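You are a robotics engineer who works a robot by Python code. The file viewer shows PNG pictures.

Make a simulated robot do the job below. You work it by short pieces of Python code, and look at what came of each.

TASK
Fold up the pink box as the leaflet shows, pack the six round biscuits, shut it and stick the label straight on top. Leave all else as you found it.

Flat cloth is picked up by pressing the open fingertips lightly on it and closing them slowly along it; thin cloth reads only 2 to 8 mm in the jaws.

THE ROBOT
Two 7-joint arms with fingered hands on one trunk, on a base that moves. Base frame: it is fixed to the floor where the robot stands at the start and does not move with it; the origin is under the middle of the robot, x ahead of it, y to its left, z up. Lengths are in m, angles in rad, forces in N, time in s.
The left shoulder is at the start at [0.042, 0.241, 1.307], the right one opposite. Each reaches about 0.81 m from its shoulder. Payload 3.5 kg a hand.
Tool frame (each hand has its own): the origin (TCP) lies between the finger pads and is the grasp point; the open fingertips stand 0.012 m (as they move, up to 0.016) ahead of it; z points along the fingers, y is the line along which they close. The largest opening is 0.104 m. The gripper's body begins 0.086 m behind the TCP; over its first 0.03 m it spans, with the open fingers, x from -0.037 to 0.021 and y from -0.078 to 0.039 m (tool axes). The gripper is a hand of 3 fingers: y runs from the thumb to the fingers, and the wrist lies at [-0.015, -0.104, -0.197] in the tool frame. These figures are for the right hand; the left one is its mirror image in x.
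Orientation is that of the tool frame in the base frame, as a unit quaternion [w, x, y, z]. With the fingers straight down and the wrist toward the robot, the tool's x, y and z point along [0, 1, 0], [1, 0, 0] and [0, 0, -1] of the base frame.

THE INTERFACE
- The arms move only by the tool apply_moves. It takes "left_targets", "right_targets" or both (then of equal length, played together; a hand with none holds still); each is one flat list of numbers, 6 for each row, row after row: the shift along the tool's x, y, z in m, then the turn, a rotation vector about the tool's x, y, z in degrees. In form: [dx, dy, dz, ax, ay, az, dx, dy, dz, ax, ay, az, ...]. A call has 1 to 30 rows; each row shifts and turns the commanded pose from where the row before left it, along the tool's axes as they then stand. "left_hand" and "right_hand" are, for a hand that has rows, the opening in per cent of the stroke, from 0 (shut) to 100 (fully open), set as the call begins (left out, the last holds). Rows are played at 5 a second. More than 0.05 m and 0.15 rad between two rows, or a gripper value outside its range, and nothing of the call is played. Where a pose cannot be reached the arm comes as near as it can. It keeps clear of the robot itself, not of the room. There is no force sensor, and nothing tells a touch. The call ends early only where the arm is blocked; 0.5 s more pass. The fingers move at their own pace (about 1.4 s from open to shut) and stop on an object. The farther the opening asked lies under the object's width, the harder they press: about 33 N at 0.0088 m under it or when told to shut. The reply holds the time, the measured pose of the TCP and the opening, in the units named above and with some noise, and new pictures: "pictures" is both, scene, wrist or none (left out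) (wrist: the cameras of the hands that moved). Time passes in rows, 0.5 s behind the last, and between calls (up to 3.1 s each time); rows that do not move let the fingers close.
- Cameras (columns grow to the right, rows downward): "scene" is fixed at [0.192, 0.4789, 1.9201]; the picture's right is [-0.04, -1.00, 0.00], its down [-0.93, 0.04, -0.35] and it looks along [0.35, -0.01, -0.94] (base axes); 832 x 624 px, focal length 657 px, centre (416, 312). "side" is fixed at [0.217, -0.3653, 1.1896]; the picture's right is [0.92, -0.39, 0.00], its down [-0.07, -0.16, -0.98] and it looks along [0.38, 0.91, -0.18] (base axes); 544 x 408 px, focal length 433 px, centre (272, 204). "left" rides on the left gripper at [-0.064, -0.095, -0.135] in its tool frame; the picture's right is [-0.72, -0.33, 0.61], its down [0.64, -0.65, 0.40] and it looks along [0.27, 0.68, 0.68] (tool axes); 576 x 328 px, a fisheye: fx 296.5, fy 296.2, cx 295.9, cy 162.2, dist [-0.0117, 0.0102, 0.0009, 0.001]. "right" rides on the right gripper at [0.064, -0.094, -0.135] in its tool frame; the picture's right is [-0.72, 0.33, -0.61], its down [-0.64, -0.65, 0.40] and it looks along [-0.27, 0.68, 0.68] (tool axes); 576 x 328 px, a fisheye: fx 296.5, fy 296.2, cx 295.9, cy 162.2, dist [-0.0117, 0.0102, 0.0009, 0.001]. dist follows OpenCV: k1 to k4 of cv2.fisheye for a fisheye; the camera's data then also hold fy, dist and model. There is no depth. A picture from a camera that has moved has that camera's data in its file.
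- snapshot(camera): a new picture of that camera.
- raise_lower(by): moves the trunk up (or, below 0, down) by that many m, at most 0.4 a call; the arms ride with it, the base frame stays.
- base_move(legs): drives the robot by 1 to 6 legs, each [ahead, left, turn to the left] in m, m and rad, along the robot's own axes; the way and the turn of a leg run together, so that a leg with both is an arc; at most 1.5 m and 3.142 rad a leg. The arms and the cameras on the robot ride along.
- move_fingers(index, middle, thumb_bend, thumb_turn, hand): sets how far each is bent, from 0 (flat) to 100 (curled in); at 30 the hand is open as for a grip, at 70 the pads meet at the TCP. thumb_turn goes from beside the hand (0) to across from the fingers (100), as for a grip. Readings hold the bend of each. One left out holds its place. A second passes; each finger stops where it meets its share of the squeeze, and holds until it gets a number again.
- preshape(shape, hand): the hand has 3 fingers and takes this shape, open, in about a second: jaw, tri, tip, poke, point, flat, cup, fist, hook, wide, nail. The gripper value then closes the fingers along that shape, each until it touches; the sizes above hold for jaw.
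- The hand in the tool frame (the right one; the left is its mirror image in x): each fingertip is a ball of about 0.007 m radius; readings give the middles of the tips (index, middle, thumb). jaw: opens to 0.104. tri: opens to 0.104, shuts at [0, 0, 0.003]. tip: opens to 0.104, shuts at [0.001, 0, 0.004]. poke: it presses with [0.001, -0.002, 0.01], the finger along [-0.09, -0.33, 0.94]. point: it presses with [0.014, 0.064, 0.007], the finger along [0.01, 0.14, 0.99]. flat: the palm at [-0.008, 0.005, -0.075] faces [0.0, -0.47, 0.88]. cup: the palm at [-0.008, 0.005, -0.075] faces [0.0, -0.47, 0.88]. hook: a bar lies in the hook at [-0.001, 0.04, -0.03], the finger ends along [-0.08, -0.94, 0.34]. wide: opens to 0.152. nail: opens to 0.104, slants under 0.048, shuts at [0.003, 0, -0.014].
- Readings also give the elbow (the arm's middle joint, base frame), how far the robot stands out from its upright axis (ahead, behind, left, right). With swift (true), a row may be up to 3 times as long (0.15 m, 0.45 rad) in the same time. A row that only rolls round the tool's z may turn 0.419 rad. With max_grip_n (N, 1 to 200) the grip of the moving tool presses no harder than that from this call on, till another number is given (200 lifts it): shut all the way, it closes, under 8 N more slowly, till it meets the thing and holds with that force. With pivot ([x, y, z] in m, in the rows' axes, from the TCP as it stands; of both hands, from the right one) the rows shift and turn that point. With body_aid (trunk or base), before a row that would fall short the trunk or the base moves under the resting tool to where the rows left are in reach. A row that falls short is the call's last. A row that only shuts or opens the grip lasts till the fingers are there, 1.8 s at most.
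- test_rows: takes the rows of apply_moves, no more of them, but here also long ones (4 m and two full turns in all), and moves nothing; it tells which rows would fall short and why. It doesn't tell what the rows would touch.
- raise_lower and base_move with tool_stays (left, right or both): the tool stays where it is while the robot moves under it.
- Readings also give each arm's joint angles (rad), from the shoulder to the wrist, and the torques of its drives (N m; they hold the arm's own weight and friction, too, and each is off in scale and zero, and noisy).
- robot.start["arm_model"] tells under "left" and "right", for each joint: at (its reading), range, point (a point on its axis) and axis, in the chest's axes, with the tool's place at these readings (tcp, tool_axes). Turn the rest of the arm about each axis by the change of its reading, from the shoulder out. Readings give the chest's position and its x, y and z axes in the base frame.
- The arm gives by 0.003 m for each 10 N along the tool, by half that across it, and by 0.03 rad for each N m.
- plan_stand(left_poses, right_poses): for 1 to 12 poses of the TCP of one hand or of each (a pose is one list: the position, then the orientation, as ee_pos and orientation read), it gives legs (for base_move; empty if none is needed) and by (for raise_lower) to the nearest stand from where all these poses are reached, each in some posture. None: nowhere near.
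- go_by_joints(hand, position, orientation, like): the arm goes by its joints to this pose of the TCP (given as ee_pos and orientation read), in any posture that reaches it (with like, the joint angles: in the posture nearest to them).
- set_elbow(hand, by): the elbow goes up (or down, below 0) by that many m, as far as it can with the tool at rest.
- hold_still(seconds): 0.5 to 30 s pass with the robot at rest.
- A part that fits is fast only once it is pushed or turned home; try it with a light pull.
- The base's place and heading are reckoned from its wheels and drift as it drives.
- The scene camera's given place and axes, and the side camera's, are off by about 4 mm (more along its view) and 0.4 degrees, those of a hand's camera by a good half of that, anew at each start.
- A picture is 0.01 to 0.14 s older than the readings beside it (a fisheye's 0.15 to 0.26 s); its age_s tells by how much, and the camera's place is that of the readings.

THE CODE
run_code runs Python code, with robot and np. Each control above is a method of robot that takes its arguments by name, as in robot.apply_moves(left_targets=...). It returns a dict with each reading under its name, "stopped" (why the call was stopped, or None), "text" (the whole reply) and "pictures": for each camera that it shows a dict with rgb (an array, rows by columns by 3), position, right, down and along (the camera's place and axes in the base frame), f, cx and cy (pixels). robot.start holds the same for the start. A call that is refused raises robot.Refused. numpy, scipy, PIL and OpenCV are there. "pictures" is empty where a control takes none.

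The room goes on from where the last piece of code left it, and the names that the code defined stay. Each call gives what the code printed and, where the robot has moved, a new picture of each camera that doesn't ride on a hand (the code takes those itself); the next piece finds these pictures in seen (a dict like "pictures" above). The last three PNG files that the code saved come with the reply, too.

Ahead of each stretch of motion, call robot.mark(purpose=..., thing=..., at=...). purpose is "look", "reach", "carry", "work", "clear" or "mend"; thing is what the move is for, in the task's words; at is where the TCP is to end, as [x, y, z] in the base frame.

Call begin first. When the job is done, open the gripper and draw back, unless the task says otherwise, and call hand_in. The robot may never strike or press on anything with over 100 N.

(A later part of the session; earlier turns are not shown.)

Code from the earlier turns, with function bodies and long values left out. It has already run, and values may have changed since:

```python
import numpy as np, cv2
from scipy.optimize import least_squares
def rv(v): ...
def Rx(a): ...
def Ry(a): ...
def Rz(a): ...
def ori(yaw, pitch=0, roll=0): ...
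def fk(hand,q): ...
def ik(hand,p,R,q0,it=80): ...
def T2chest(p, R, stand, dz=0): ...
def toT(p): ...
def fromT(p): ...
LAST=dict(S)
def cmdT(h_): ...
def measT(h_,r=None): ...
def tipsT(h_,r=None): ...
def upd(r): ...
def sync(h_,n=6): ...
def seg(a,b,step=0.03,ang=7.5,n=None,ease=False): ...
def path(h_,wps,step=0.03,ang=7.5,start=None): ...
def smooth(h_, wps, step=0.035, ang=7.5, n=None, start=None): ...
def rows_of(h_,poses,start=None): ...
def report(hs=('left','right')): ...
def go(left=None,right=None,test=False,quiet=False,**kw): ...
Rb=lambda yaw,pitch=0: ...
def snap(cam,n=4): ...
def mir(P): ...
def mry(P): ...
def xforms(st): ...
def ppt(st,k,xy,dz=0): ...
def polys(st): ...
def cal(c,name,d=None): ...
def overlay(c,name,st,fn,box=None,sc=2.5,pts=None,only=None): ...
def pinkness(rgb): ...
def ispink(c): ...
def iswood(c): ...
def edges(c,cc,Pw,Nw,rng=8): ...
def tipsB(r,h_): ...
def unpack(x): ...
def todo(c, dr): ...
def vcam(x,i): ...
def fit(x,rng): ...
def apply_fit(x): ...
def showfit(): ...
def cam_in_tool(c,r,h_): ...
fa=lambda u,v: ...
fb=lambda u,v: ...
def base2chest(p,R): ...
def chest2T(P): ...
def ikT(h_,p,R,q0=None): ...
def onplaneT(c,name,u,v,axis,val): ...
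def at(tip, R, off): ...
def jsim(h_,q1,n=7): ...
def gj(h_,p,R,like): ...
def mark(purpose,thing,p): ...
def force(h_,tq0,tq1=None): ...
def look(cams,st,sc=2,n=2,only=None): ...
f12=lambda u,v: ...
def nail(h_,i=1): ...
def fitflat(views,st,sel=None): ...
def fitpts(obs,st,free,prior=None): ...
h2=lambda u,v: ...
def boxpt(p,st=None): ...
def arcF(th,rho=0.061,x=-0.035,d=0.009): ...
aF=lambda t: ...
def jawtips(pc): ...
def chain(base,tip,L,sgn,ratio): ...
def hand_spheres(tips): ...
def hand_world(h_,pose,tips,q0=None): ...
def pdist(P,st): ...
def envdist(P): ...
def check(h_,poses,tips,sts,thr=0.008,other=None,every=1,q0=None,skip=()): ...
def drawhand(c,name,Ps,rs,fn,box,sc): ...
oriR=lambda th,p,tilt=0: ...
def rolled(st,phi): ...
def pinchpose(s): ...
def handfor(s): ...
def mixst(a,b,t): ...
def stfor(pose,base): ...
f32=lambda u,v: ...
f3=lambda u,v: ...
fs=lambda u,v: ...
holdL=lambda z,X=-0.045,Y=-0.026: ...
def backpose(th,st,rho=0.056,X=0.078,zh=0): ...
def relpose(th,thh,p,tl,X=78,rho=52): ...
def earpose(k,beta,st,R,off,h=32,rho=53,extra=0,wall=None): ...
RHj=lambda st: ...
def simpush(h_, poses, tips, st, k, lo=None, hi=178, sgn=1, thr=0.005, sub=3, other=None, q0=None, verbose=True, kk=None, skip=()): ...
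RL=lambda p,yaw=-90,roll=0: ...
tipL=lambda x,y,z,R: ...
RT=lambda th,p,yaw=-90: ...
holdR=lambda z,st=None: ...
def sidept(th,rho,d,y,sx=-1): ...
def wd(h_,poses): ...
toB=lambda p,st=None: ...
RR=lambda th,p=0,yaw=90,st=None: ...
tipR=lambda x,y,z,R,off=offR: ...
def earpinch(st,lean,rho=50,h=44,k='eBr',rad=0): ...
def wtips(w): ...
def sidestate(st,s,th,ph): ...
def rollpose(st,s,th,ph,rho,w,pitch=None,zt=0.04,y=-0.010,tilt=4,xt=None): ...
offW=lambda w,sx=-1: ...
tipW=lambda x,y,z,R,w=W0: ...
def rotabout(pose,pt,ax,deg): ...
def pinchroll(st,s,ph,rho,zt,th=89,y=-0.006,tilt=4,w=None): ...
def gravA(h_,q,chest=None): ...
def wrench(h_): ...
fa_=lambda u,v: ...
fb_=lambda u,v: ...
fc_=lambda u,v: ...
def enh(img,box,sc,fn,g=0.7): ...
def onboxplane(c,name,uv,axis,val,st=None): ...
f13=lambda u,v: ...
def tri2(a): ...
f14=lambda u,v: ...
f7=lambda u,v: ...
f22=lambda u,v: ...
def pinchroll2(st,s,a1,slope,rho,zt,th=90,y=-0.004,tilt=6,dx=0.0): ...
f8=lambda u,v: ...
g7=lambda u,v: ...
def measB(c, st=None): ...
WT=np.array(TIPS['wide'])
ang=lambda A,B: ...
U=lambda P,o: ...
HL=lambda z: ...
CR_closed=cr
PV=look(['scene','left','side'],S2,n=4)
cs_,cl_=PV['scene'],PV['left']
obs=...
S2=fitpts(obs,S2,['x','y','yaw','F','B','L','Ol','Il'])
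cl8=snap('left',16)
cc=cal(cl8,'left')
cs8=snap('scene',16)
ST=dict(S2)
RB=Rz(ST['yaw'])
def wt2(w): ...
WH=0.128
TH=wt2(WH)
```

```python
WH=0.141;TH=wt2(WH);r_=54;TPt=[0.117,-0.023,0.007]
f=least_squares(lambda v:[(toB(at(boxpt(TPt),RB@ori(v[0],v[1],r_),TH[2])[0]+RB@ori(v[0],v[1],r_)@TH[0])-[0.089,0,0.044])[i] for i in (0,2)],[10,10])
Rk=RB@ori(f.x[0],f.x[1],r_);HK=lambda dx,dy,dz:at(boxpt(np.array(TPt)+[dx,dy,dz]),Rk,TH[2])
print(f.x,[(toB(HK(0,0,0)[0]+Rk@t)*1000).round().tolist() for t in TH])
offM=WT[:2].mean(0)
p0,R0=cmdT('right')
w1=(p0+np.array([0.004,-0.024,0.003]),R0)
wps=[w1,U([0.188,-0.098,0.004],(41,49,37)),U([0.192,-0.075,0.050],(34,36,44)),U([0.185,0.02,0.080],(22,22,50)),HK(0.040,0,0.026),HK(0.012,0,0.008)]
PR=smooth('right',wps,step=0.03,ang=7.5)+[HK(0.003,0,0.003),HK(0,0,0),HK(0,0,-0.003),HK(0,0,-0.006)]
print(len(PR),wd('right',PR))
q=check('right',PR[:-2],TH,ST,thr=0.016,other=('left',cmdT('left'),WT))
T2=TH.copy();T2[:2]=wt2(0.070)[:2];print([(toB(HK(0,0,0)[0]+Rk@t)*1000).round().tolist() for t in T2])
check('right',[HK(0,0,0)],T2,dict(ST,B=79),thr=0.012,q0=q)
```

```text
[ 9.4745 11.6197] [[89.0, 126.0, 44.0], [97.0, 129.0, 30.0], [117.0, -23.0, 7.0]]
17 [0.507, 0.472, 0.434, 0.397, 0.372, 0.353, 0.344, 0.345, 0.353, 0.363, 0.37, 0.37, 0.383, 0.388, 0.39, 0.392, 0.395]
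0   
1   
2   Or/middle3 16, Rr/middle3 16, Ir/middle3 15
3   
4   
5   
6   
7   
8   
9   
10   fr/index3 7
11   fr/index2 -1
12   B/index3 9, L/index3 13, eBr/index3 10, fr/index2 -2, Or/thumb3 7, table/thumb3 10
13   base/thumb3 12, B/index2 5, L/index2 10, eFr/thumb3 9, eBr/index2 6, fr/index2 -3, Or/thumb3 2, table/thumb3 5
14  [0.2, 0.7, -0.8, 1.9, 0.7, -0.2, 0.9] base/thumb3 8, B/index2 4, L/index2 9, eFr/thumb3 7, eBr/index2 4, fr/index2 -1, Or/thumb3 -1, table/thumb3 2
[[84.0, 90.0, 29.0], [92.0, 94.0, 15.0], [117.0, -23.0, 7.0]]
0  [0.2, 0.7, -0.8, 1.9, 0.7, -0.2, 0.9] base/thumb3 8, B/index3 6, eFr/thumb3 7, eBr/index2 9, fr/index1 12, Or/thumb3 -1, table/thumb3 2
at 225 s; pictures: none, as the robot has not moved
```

```python
WH=0.112;TH=wt2(WH);r_=56;TPt=[0.118,-0.024,0.007]
f=least_squares(lambda v:[(toB(at(boxpt(TPt),RB@ori(v[0],v[1],r_),TH[2])[0]+RB@ori(v[0],v[1],r_)@TH[0])-[0.087,0,0.048])[i] for i in (0,2)],[10,10])
Rk=RB@ori(f.x[0],f.x[1],r_);HK=lambda dx,dy,dz:at(boxpt(np.array(TPt)+[dx,dy,dz]),Rk,TH[2])
print(f.x,[(toB(HK(0,0,0)[0]+Rk@t)*1000).round().tolist() for t in TH])
IX=lambda P,o:at(boxpt(P),RB@ori(*o),TH[0])
a0=(f.x[0],5,66)
wps=[w1,U([0.190,-0.100,0.006],(41,49,37)),U([0.194,-0.075,0.052],(34,34,46)),IX([0.180,0.035,0.068],(22,16,58)),IX([0.135,0.112,0.046],a0)]
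PRa=smooth('right',wps,step=0.03,ang=7.5)
PRb=path('right',[IX([0.106,0.117,0.038],a0),IX([0.089,0.117,0.037],a0)],step=0.016,start=PRa[-1])
PRc=[IX([0.088,0.110,0.042],(f.x[0],7,64)),IX([0.0875,0.103,0.047],(f.x[0],10,61)),IX([0.087,0.096,0.050],(f.x[0],13,58)),HK(0,0,0.002)]
q=check('right',PRa+PRb,TH,ST,thr=0.014,other=('left',cmdT('left'),WT))
sts,q=simpush('right',[PRb[-1]]+PRc,TH,ST,'B',kk=['B'],q0=q,thr=0.008)
print([[(toB(p+R@t)*1000).round().tolist() for t in TH] for p,R in PRb[-1:]+PRc])
```

```text
[13.2592 16.9166] [[87.0, 90.0, 48.0], [94.0, 96.0, 34.0], [118.0, -24.0, 7.0]]
0   
1   
2   
3   
4   
5   
6   
7   
8   
9   
10   
11   
12   
13   B/index3 12, eBr/index3 12, Or/thumb3 13
14   B/index3 11, eBr/index3 11, fr/index2 12, Or/thumb3 13
15  [0.7, 0.9, -1.4, 1.7, 0.6, 0.2, 1.4] B/index2 10, L/index2 14, eFr/thumb3 9, eBr/index2 10, fr/index1 9, Or/thumb3 12
0 B 58   
1 B 58   L/index2 6, eFr/thumb3 7, eBr/index2 0, fr/index2 3
2 B 66 index2  L/index2 5, eFr/thumb3 7, eBr/index2 -0, fr/index2 2
3 B 74 index2  L/index2 5, eFr/thumb3 6, eBr/index2 0, fr/index1 0
4 B 80 index2  L/index2 7, eFr/thumb3 7, eBr/index2 1, fr/index1 1, Or/thumb3 1, table/thumb3 4
q [0.3, 0.81, -0.99, 1.88, 0.62, -0.02, 0.99]
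[[[89.0, 117.0, 37.0], [94.0, 119.0, 21.0], [120.0, -3.0, 21.0]], [[88.0, 110.0, 42.0], [93.0, 113.0, 26.0], [120.0, -10.0, 22.0]], [[87.0, 103.0, 47.0], [94.0, 107.0, 32.0], [119.0, -15.0, 20.0]], [[87.0, 96.0, 50.0], [94.0, 101.0, 35.0], [118.0, -21.0, 17.0]], [[87.0, 90.0, 50.0], [94.0, 96.0, 36.0], [118.0, -24.0, 9.0]]]
at 225 s; pictures: none, as the robot has not moved
```

```python
PR=PRa+PRb+PRc+[HK(0,0,-0.002),HK(0,0,-0.005)]
pl=cmdT('left');PL=[(pl[0]-np.array([0,0,0.0015]),pl[1])]
mark('mend','back wall of the pink box',PR[-1][0])
go(right=PR,left=PL,right_hand=WH/0.152*100,max_grip_n=200)
print([(toB(t)*1000).round().tolist() for t in tipsT('right')],wrench('left')[0],wrench('right')[0])
PV=look(['scene','left','right'],dict(ST,B=80))
```

```text
left tcp [ -76.7 -115.4   36.5] err [3.5 1.2 5.1] rot [ 0.3 -2.3 -0.1] w 0.1512 wide [14.0, 19.0, 0.0, 100.0]
   tips [[2.4, -126.0, 9.5], [-2.2, -110.0, 8.1], [-141.1, -114.0, 90.2]] q [1.44, 0.63, -1.81, 2.01, 1.26, -1.19, -0.21] elb [-331.0, -173.0, 336.0]
right tcp [120.7 -82.6  24.5] err [ 0.7 -1.9  3.6] rot [-0.4  0.1  0. ] w 0.1125 wide [29.0, 28.0, 38.0, 95.0]
   tips [[107.2, -25.7, 47.0], [115.4, -19.7, 32.4], [127.7, -142.1, 10.5]] q [0.31, 0.82, -1.0, 1.87, 0.19, -0.01, 1.43] elb [508.0, -353.0, 178.0]
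[[88.0, 89.0, 47.0], [96.0, 95.0, 32.0], [117.0, -26.0, 10.0]] [ -1.8   1.  -18. ] [-2.1 -1.5 -6.5]
at 230 s; pictures: scene, side, a.png, b.png, c.png
```

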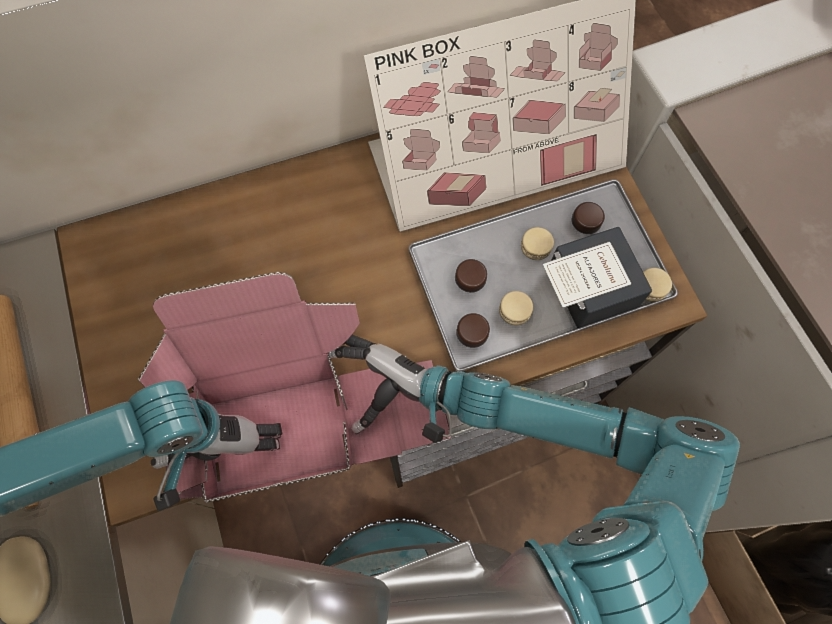

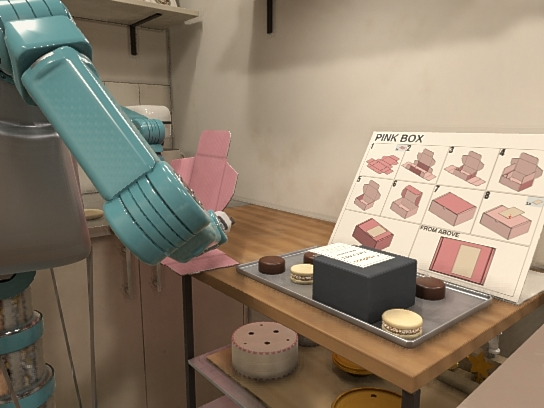

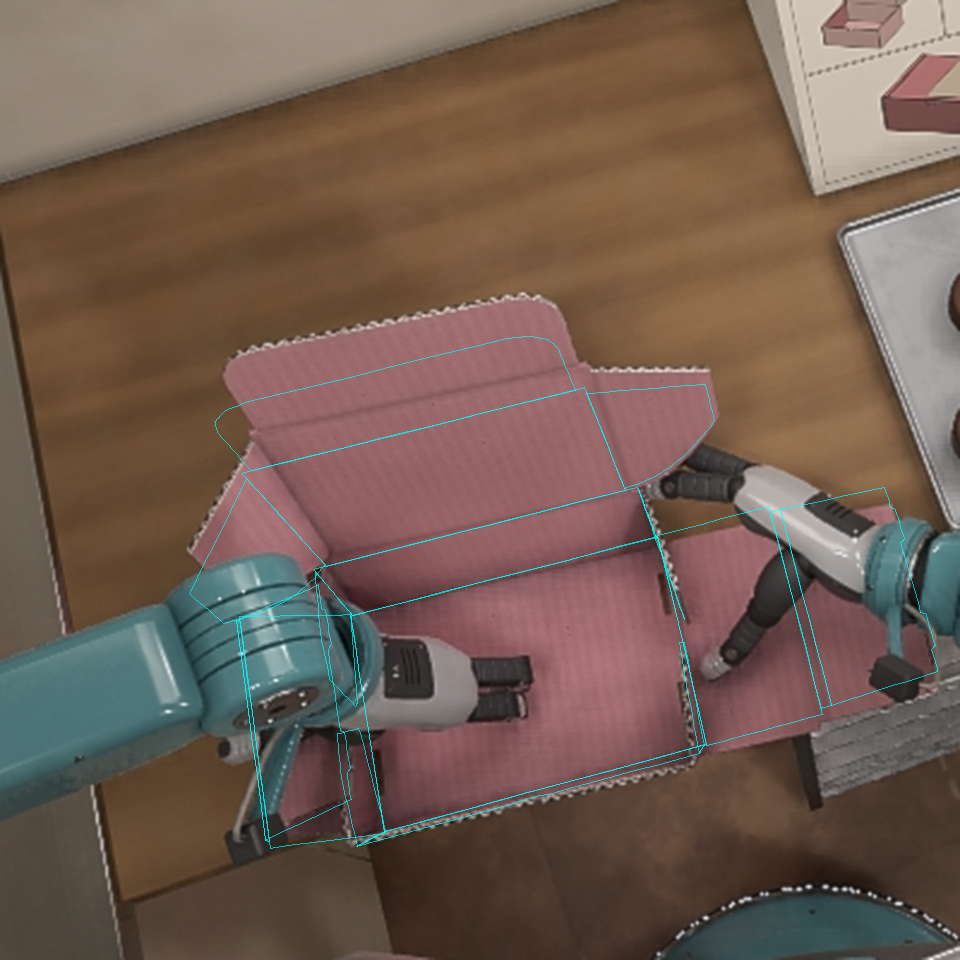

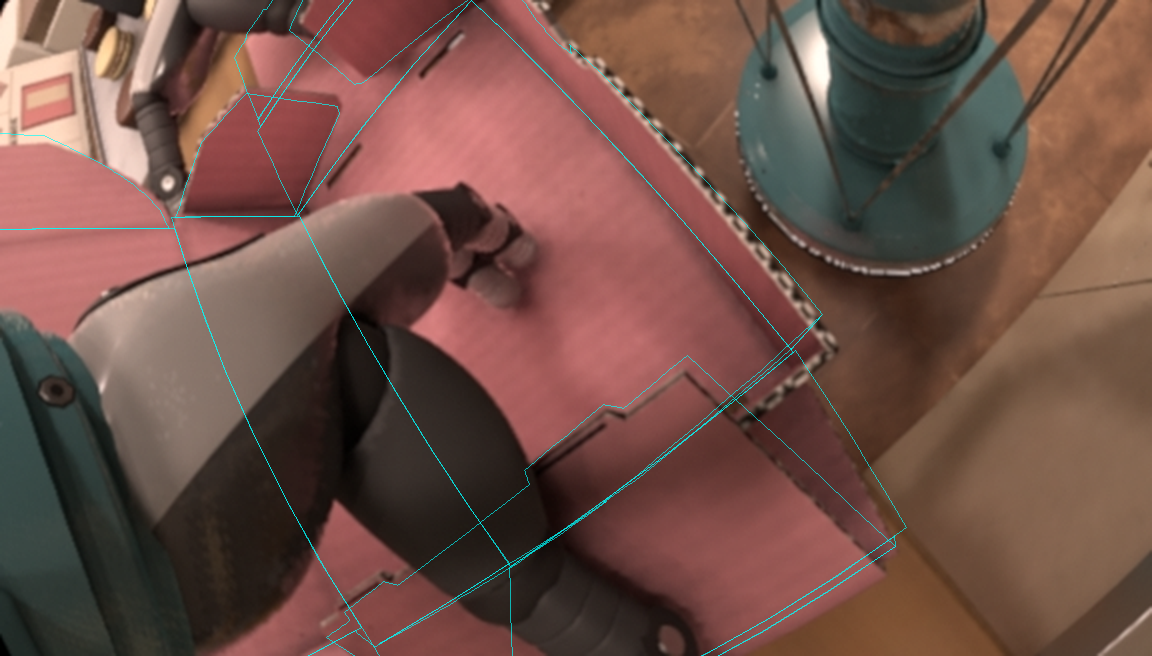

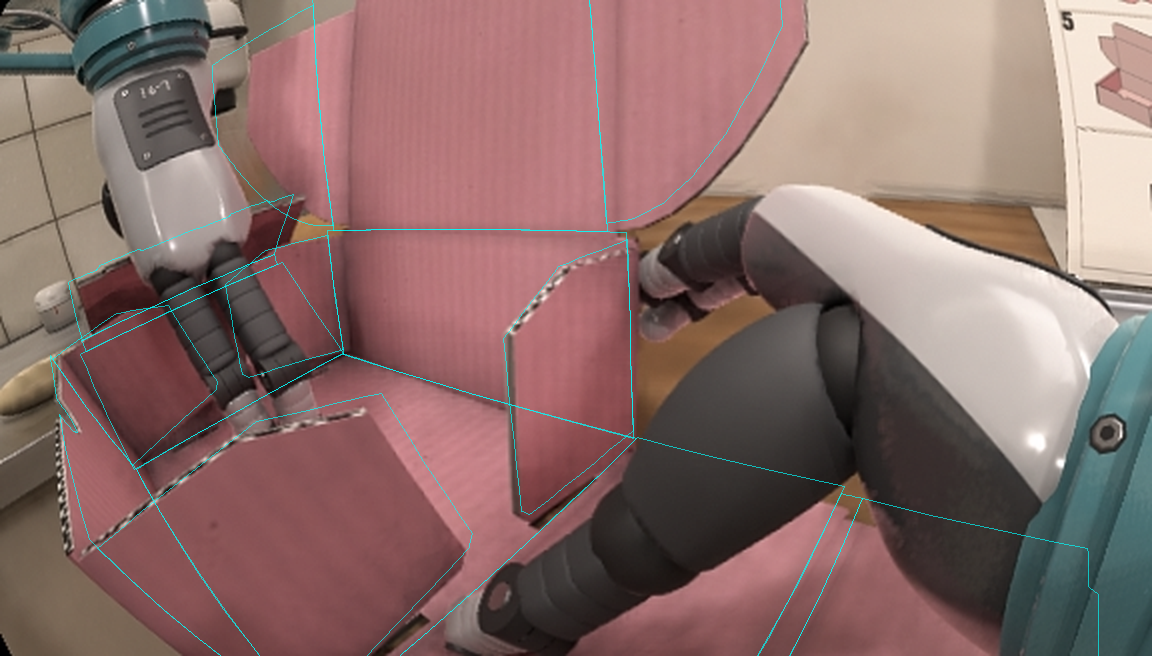

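```python
cs_,cl_,cr_=PV['scene'],PV['left'],PV['right']
obs=[(cs_,'scene','Ir',(255.6,63.8),fs(892,505)),
(cs_,'scene','F',(-100.7,-142.7),fs(350,843)),(cs_,'scene','F',(100.7,-142.7),fs(696,765)),(cs_,'scene','B',(100.7,143),fs(642,487)),
(cs_,'scene','L',(93,279),fs(588,362)),(cs_,'scene','L',(-93,279),fs(252,430)),(cs_,'scene','fl',(-156.8,250),fs(188,550)),
(cl_,'left','Il',(-255.6,-63.8),h2(686,373)),(cl_,'left','Il',(-184.5,-66.8),h2(880,570)),(cl_,'left','F',(-100.7,-142.7),h2(834,350)),
(cr_,'right','base',(-100.7,70),h2(356,358)),(cr_,'right','F',(100.7,-142.7),h2(69,553)),(cr_,'right','F',(-100.7,-142.7),h2(57,358)),(cr_,'right','B',(100.7,143),h2(636,238))]
ST=fitpts(obs,dict(ST,B=74),['x','y','yaw','F','B','L','Ol','Il','fl']);RB=Rz(ST['yaw'])
print([(toB(t)*1000).round().tolist() for t in tipsT('right')],[(toB(t)*1000).round().tolist() for t in tipsT('left')])
for i,k in enumerate(('scene','left','right')): overlay(PV[k],k,ST,'abc'[i]+'.png',box={'scene':(60,150,460,550)}.get(k),sc=2.4 if k=='scene' else 2)
```

```text
{'x': 11.8, 'y': -107.8, 'yaw': -7.0, 'F': 76.8, 'B': 75.4, 'L': 0.7, 'Ol': 47.2, 'Il': 60.9, 'fl': 49.0} res [-0.  -0.6 -1.1  0.4 -1.2  0.6  0.1 -0.5 -0.3 -0.2 -2.   0.4  0.1 -0.2 -1.3  0.1  0.8  2.1 -3.4 -4.3 -2.6 -3.  -4.2 -3.7 -1.  -3.2 -0.4 -1.1]
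[[85.0, 93.0, 47.0], [92.0, 100.0, 32.0], [119.0, -20.0, 10.0]] [[-7.0, -19.0, 9.0], [-14.0, -4.0, 8.0], [-151.0, -25.0, 90.0]]
at 230 s; pictures: a.png, b.png, c.png
```

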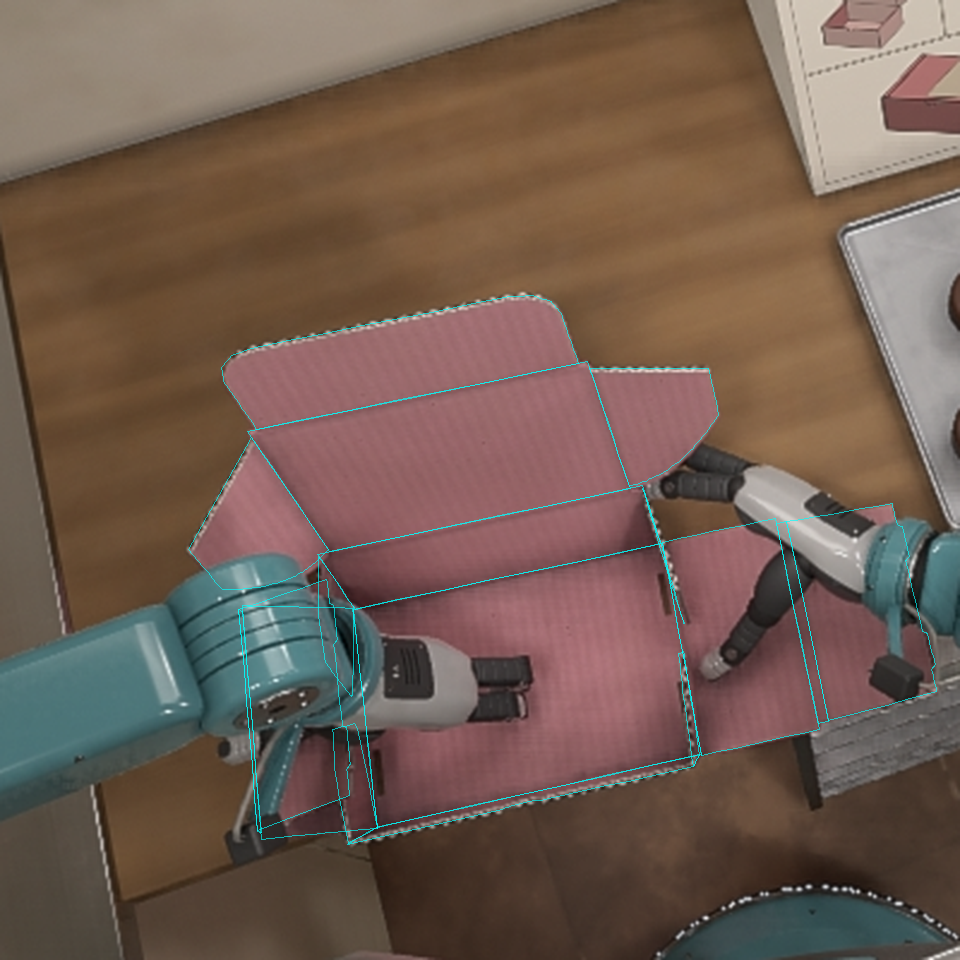

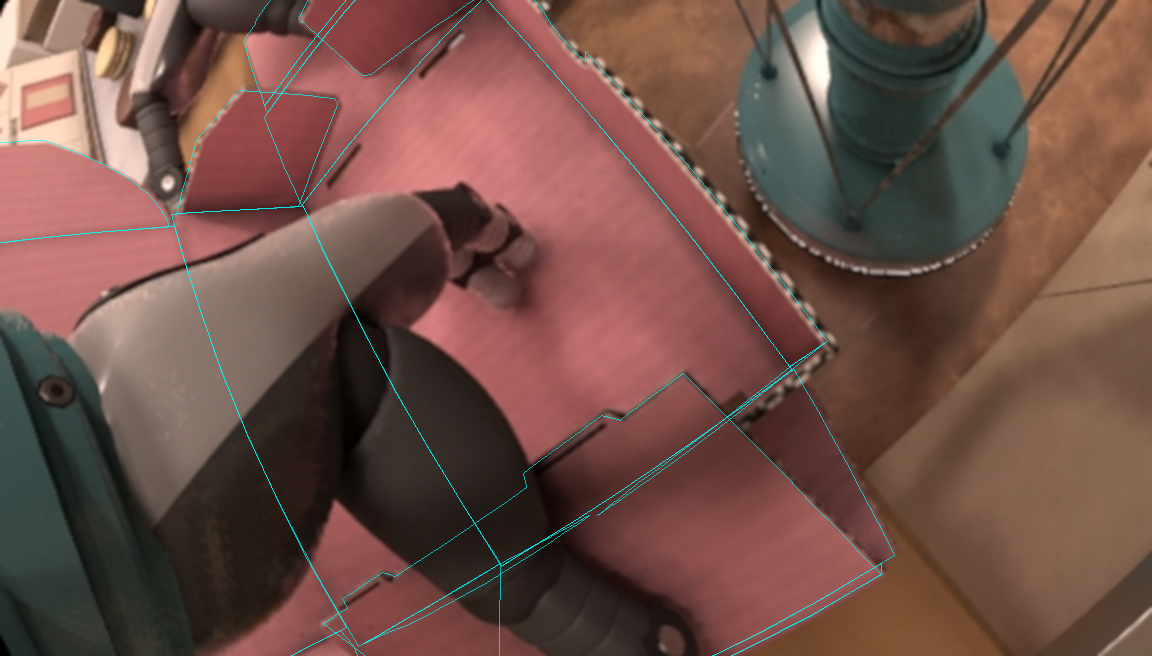

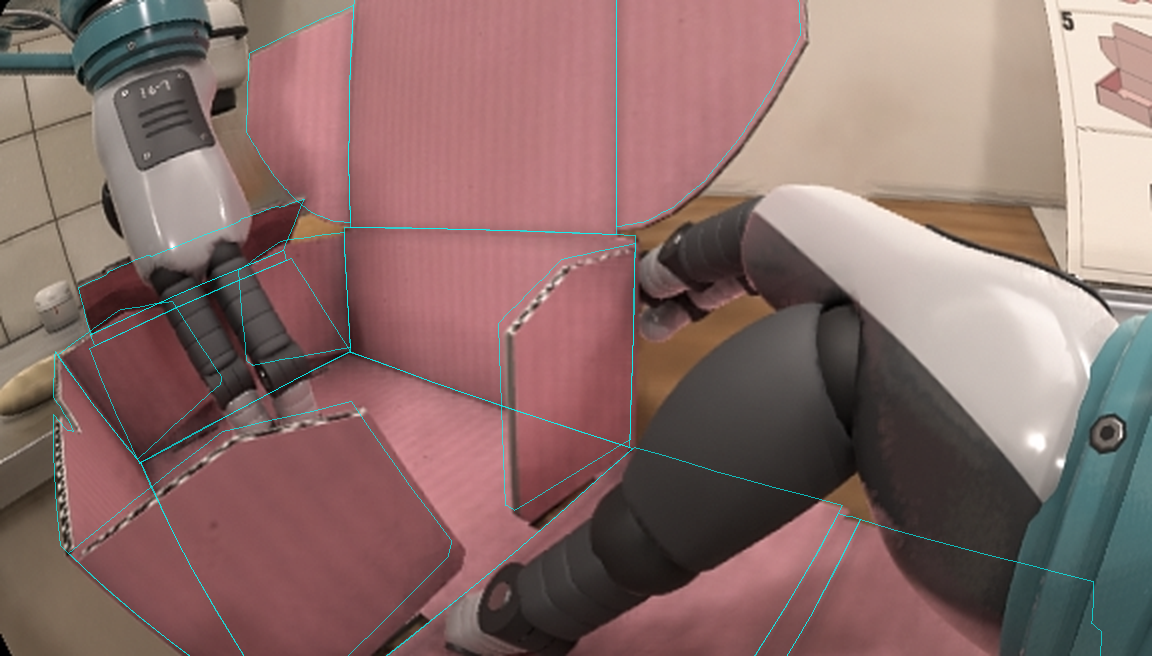

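```python
def thL(x,z,pitch,w,y=-0.004,tilt=5,st=None):
    st=st or ST;R=Rz(st['yaw'])@Rx(tilt)@ori(-90,pitch);return at(boxpt([x,y,z],st),R,wt2(w)[2]*[-1,1,1])
pl=cmdT('left');W1=0.100
wps=[(pl[0]+np.array([-0.004,0.002,0.050]),RT(3,-24)),thL(-0.176,0.105,2,W1,-0.008),thL(-0.180,0.062,24,W1),thL(-0.168,0.042,32,W1)]
PL1=smooth('left',wps,step=0.028,ang=7.5);print(len(PL1),wd('left',PL1))
Sfree=dict(ST,Il=46)
tps=np.array([wt2(w) for w in [0.14,0.12]+[W1]*(len(PL1)-2)])
q=check('left',PL1,tps,Sfree,thr=0.015,other=('right',cmdT('right'),TH))
PL2=[thL(*np.array(sidept(th,0.058,0.0085,0))[[0,2]],32,W1) for th in (47,58,69,79,86,89.5)]
sts,q=simpush('left',[PL1[-1]]+PL2,wt2(W1),Sfree,'Ol',kk=['Ol','Rl'],q0=q,thr=0.015,other=('right',cmdT('right'),TH))
go(left=PL1+PL2,test=True)
```

```text
10 [0.345, 0.336, 0.333, 0.336, 0.343, 0.354, 0.37, 0.39, 0.41, 0.43]
0   
1   
2   
3   
4   
5   
6   
7   Il/middle2 12
8   Il/middle2 6
9  [0.3, 0.7, -0.4, 1.7, 2.0, -1.4, -1.5] Ol/thumb3 11, Rl/thumb3 11, Il/middle2 3
0 Ol 47   Il/middle2 3
1 Ol 51 thumb2  Il/thumb2 4
2 Ol 59 thumb2  Il/thumb2 5
3 Ol 69 thumb3  Il/thumb2 8
4 Ol 79 thumb3  eFl/thumb3 13, Il/thumb2 12
5 Ol 86 thumb3  eFl/thumb3 8, Il/thumb3 14
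6 Ol 90 thumb3  eFl/thumb3 6, eBl/thumb3 14
q [0.36, 0.69, -0.43, 1.81, 1.87, -1.28, -1.33]
every row is in reach
left fingertips at the last pose, as now bent (base frame): [[0.367, 0.686, 1.058], [0.383, 0.691, 1.053], [0.356, 0.827, 0.97]]
at 230 s; pictures: scene, side
```

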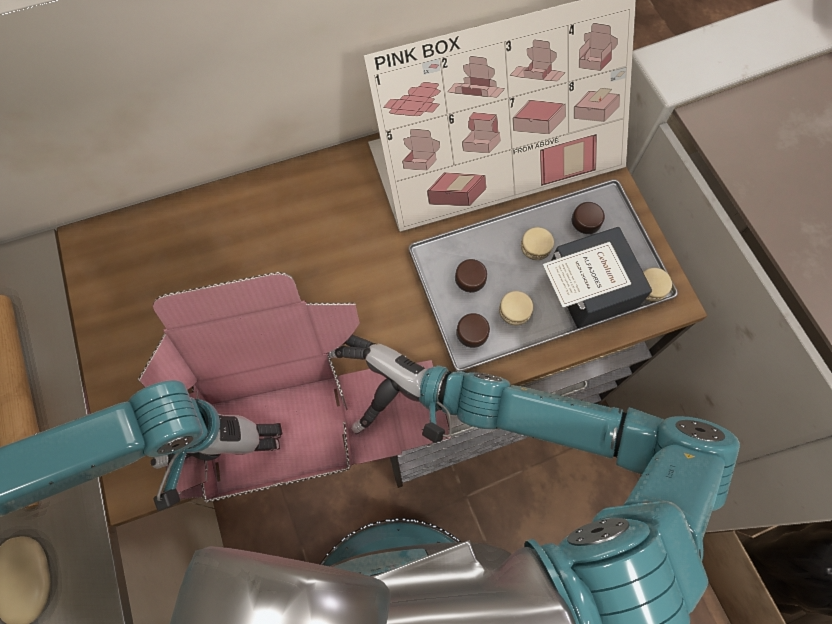

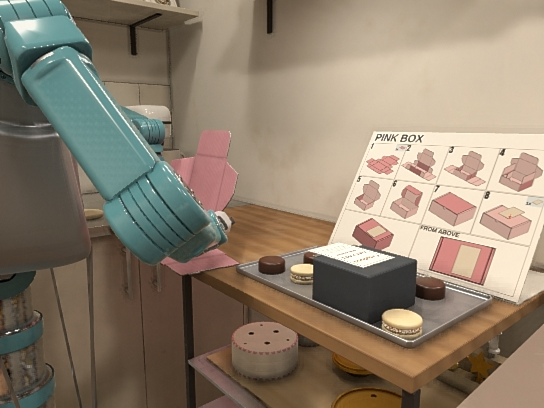

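```python
W1=0.114
wps=[thL(-0.180,0.108,2,W1,-0.008),thL(-0.182,0.062,25,W1),thL(-0.168,0.042,34,W1)]
up=(pl[0]+np.array([-0.002,0.002,0.034]),RT(2,-28))
PL0=[(pl[0]+np.array([0,0,0.001]),pl[1])]+seg(pl,up,n=2)
PL1=smooth('left',wps,step=0.028,ang=7.5,start=up)
PL2=[thL(*np.array(sidept(th,0.058,0.0085,0))[[0,2]],34,W1) for th in (47,58,69,79,85,88.5)]
q=check('left',PL1,wt2(W1),Sfree,thr=0.012)
pr=cmdT('right');Rp=rotabout(pr,pr[0]+pr[1]@TH[0],RB[:,0],1.9)
print((toB(Rp[0]+Rp[1]@TH[2])*1000).round(1))
mark('mend','left side wall of the pink box',PL2[-1][0])
go(left=PL0,right=[Rp],quiet=True)
print(wrench('right')[0],[(toB(t)*1000).round().tolist() for t in tipsT('right')])
go(left=PL1+PL2,left_hand=W1/0.152*100)
print([(toB(t)*1000).round().tolist() for t in tipsT('left')],wrench('left')[0],wrench('right')[0])
S3=dict(ST,Ol=88,Rl=45,Il=45)
PV=look(['scene','left','right'],S3)
```

```text
0   
1   
2   
3   
4   
5   
6   
7   
8  [0.3, 0.7, -0.3, 1.7, 2.0, -1.4, -1.5] Ol/thumb3 11, Rl/thumb3 11
[120.  -16.5  -1.7]
[-3.2  2.2 -6.8] [[87.0, 90.0, 43.0], [94.0, 97.0, 30.0], [116.0, -15.0, 8.0]]
left tcp [ -48.4 -107.1   93.7] err [-0.5  0.8 -0.1] rot [0.4 0.1 0. ] w 0.1149 wide [28.0, 27.0, 15.0, 97.0]
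   tips [[3.3, -123.6, 128.3], [6.6, -105.9, 129.8], [-102.7, -97.2, 59.4]] q [0.95, 1.01, -1.34, 1.8, 2.49, -0.82, -1.72] elb [-417.0, -278.0, 284.0]
[[-6.0, -17.0, 128.0], [-5.0, 1.0, 130.0], [-115.0, -3.0, 59.0]] [ 1.   0.3 -0.1] [-2.5  0.6 -8. ]
at 235 s; pictures: scene, side, a.png, b.png, c.png
```

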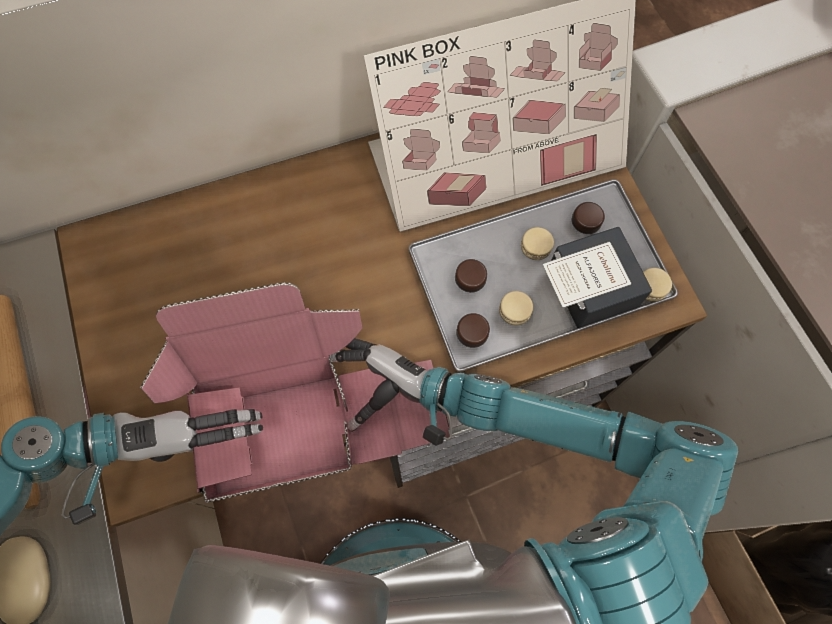

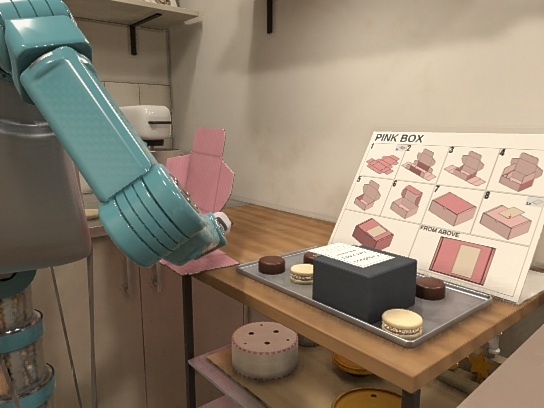

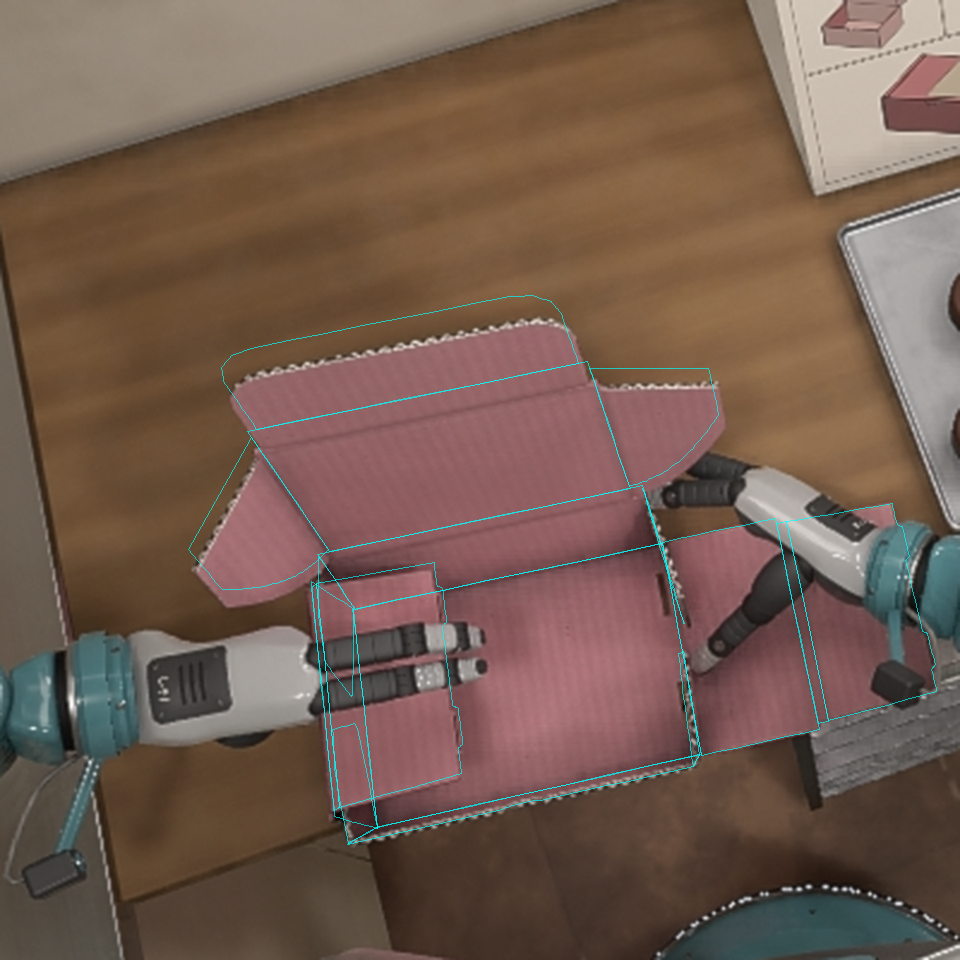

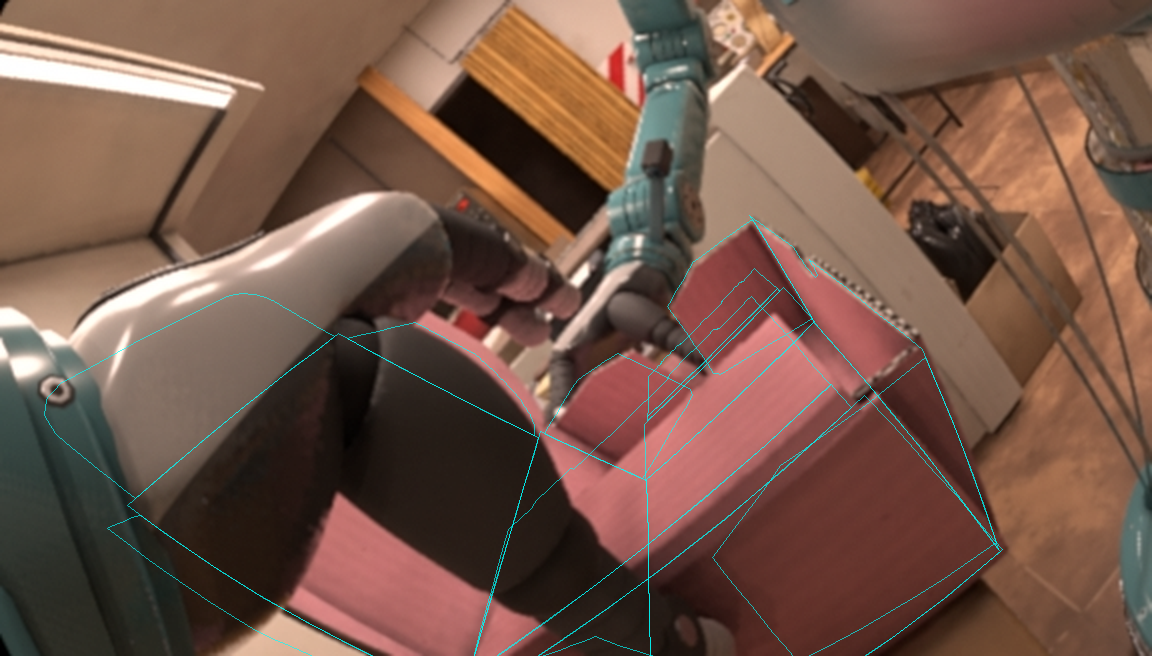

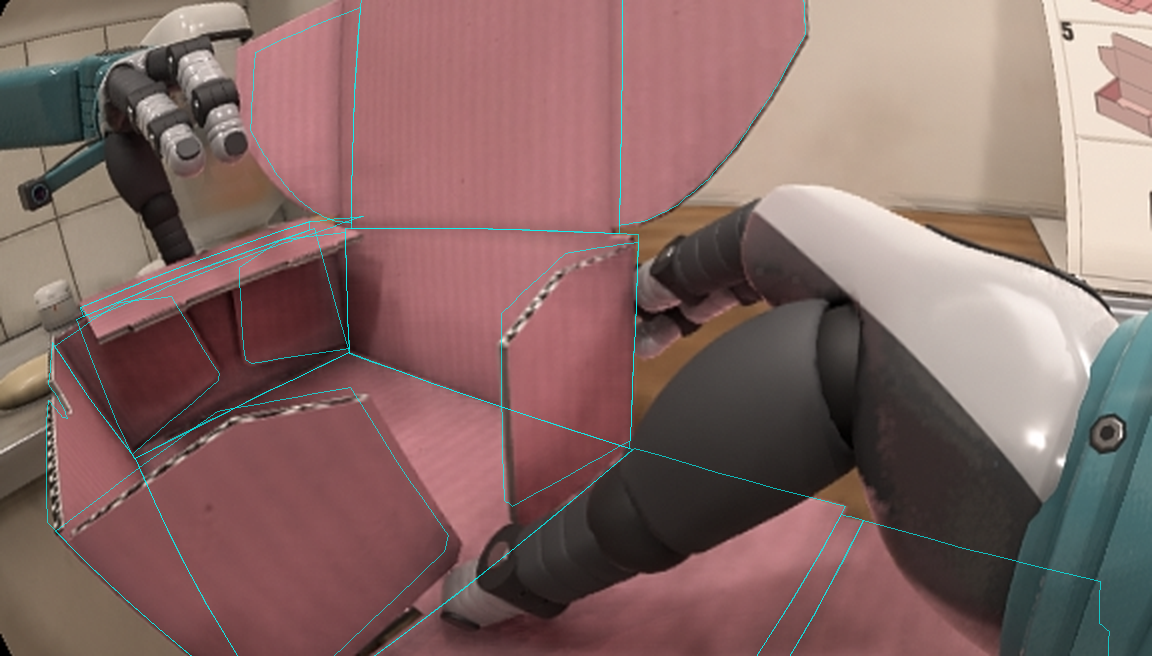

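```python
ST.update(B=79,L=0)
W2=0.053
e1=thL(-0.111,0.054,34,W2)
PL=seg(cmdT('left'),e1,n=3)
for a1,sl,zt in ((48,8,0.053),(50,20,0.052),(50,31,0.051),(50,40,0.050)):
    pose,s_,w_,pt=pinchroll2(ST,'l',a1,sl,0.056,zt,th=89.5,y=-0.004,tilt=5)
    PL.append(thL(-0.1105,zt,pt if sl>10 else 24,W2));print(sl,round(w_,4),round(pt,1),[(toB(PL[-1][0]+PL[-1][1]@(t*[-1,1,1]))*1000).round().tolist() for t in wt2(W2)])
PL=PL[:3]+path('left',PL[3:],ang=7,start=PL[2])
check('left',PL[-1:],wt2(W2),s_,thr=0.008)
mark('mend','left inner wall of the pink box',PL[-1][0])
go(left=PL,left_hand=W2/0.152*100,max_grip_n=200)
print([(toB(t)*1000).round().tolist() for t in tipsT('left')],wrench('left')[0],wrench('right')[0],LAST['right_bend'])
PV=look(['scene','left','right'],s_)
```

```text
8 0.0604 21.5 [[-49.0, -12.0, 79.0], [-49.0, 5.0, 79.0], [-110.0, -4.0, 53.0]]
20 0.0561 13.6 [[-45.0, -11.0, 66.0], [-45.0, 6.0, 67.0], [-110.0, -4.0, 52.0]]
31 0.0513 6.3 [[-44.0, -11.0, 57.0], [-44.0, 6.0, 58.0], [-110.0, -4.0, 51.0]]
40 0.0468 0.3 [[-44.0, -10.0, 49.0], [-44.0, 7.0, 50.0], [-110.0, -4.0, 50.0]]
0  [1.0, 0.9, -1.3, 2.0, 1.5, -0.9, -0.8] eFl/thumb3 5, Ol/thumb3 -0, Rl/thumb2 6, Il/index3 3
left tcp [ -63.2 -101.2   53.5] err [ 1.5  1.7 -1.1] rot [ 0.1 -0.4  0.1] w 0.0611 wide [54.0, 58.0, 40.0, 99.0]
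   tips [[-35.8, -109.8, 50.8], [-38.5, -93.7, 53.1], [-104.9, -95.9, 49.1]] q [1.33, 0.92, -1.7, 1.99, 1.66, -0.74, -0.82] elb [-399.0, -233.0, 330.0]
[[-47.0, -8.0, 51.0], [-52.0, 8.0, 53.0], [-117.0, -2.0, 49.0]] [-1.8  0.2 -2.6] [-0.7 -0.9 -7.2] [31.0, 32.0, 33.0, 94.0]
at 237 s; pictures: scene, side, a.png, b.png, c.png
```

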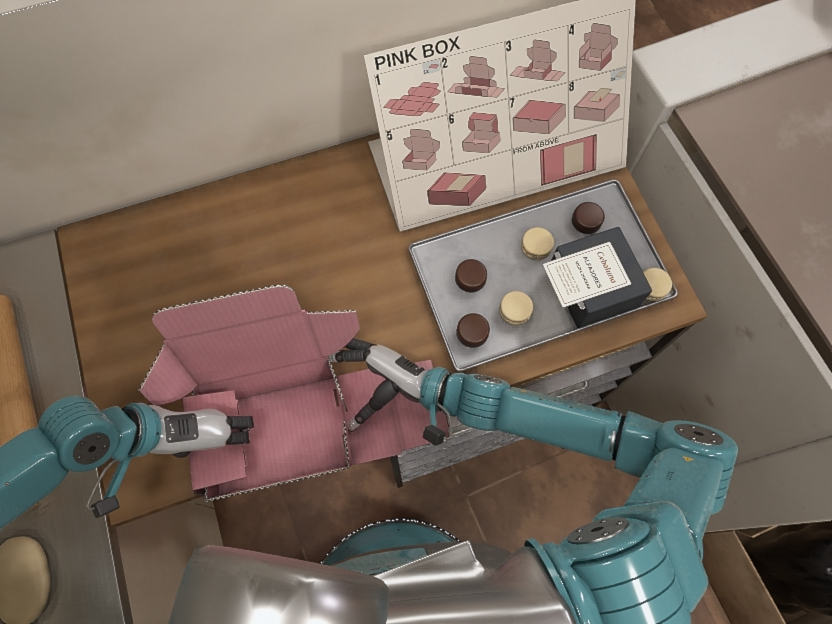

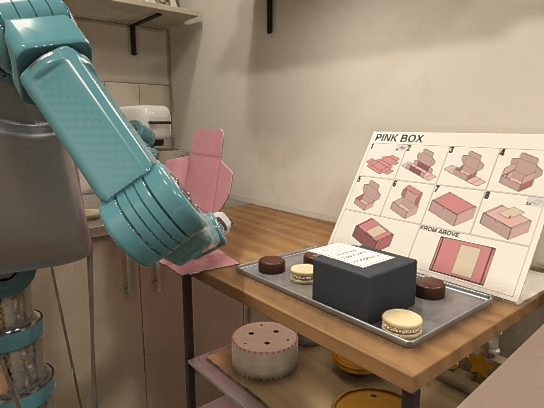

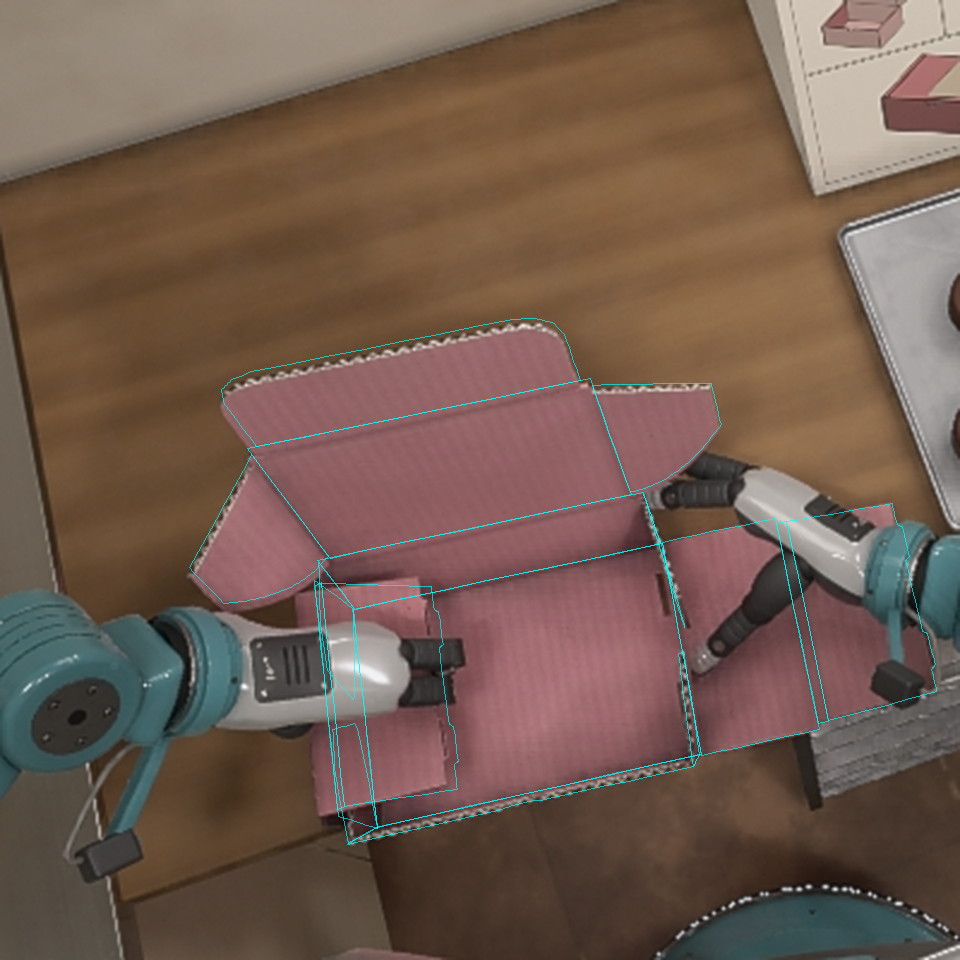

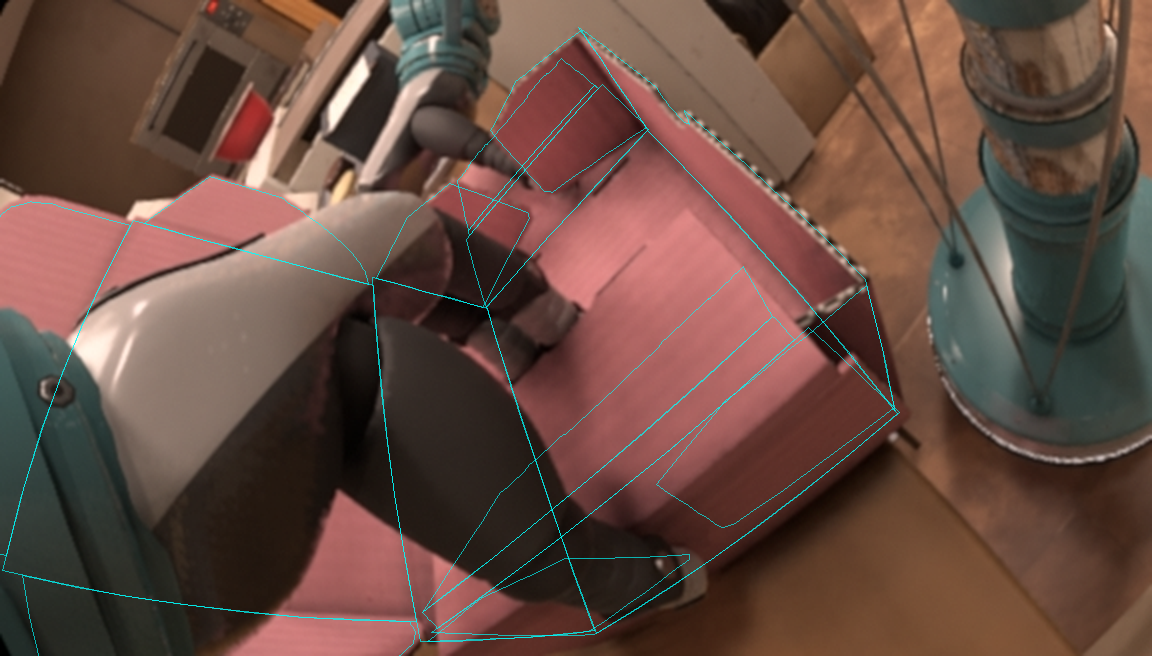

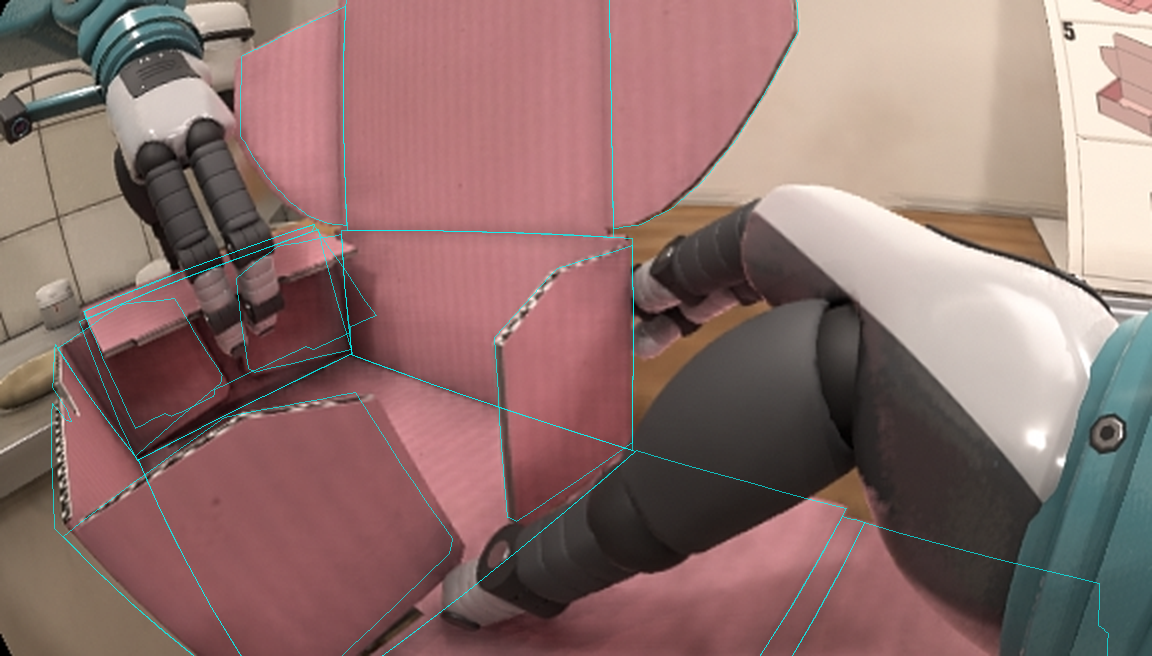

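```python
W3=0.086
a=thL(-0.120,0.050,2,W3)
PL=seg(cmdT('left'),a,n=2)+[a]+path('left',[thL(-0.119,0.053,22,W3),thL(-0.112,0.055,37,W3)],ang=7.5,start=a)
mark('mend','left inner wall of the pink box',PL[-1][0])
go(left=PL,left_hand=W3/0.152*100,quiet=True)
W2=0.052
b=thL(-0.1105,0.055,38,W2)
go(left=seg(cmdT('left'),b,n=2)+[b],left_hand=W2/0.152*100)
print([(toB(t)*1000).round().tolist() for t in tipsT('left')],wrench('left')[0],wrench('right')[0],LAST['right_bend'])
PV=look(['scene','left','right'],dict(ST,Ol=88,Rl=48,Il=52))
```

```text
left tcp [ -77.5 -100.8   78.6] err [-2.3  2.5 -0.5] rot [0.2 0.1 0.3] w 0.0338 wide [60.0, 53.0, 63.0, 100.0]
   tips [[-60.3, -109.9, 88.4], [-52.2, -94.0, 96.5], [-92.4, -98.5, 60.4]] q [0.82, 1.01, -1.23, 1.67, 2.58, -0.96, -1.87] elb [-417.0, -290.0, 270.0]
[[-71.0, -11.0, 88.0], [-65.0, 6.0, 96.0], [-105.0, -3.0, 60.0]] [ 5.5 -1.3 -0.2] [-2.8 -0.5 -7. ] [31.0, 32.0, 33.0, 94.0]
at 241 s; pictures: scene, side, a.png, b.png, c.png
```

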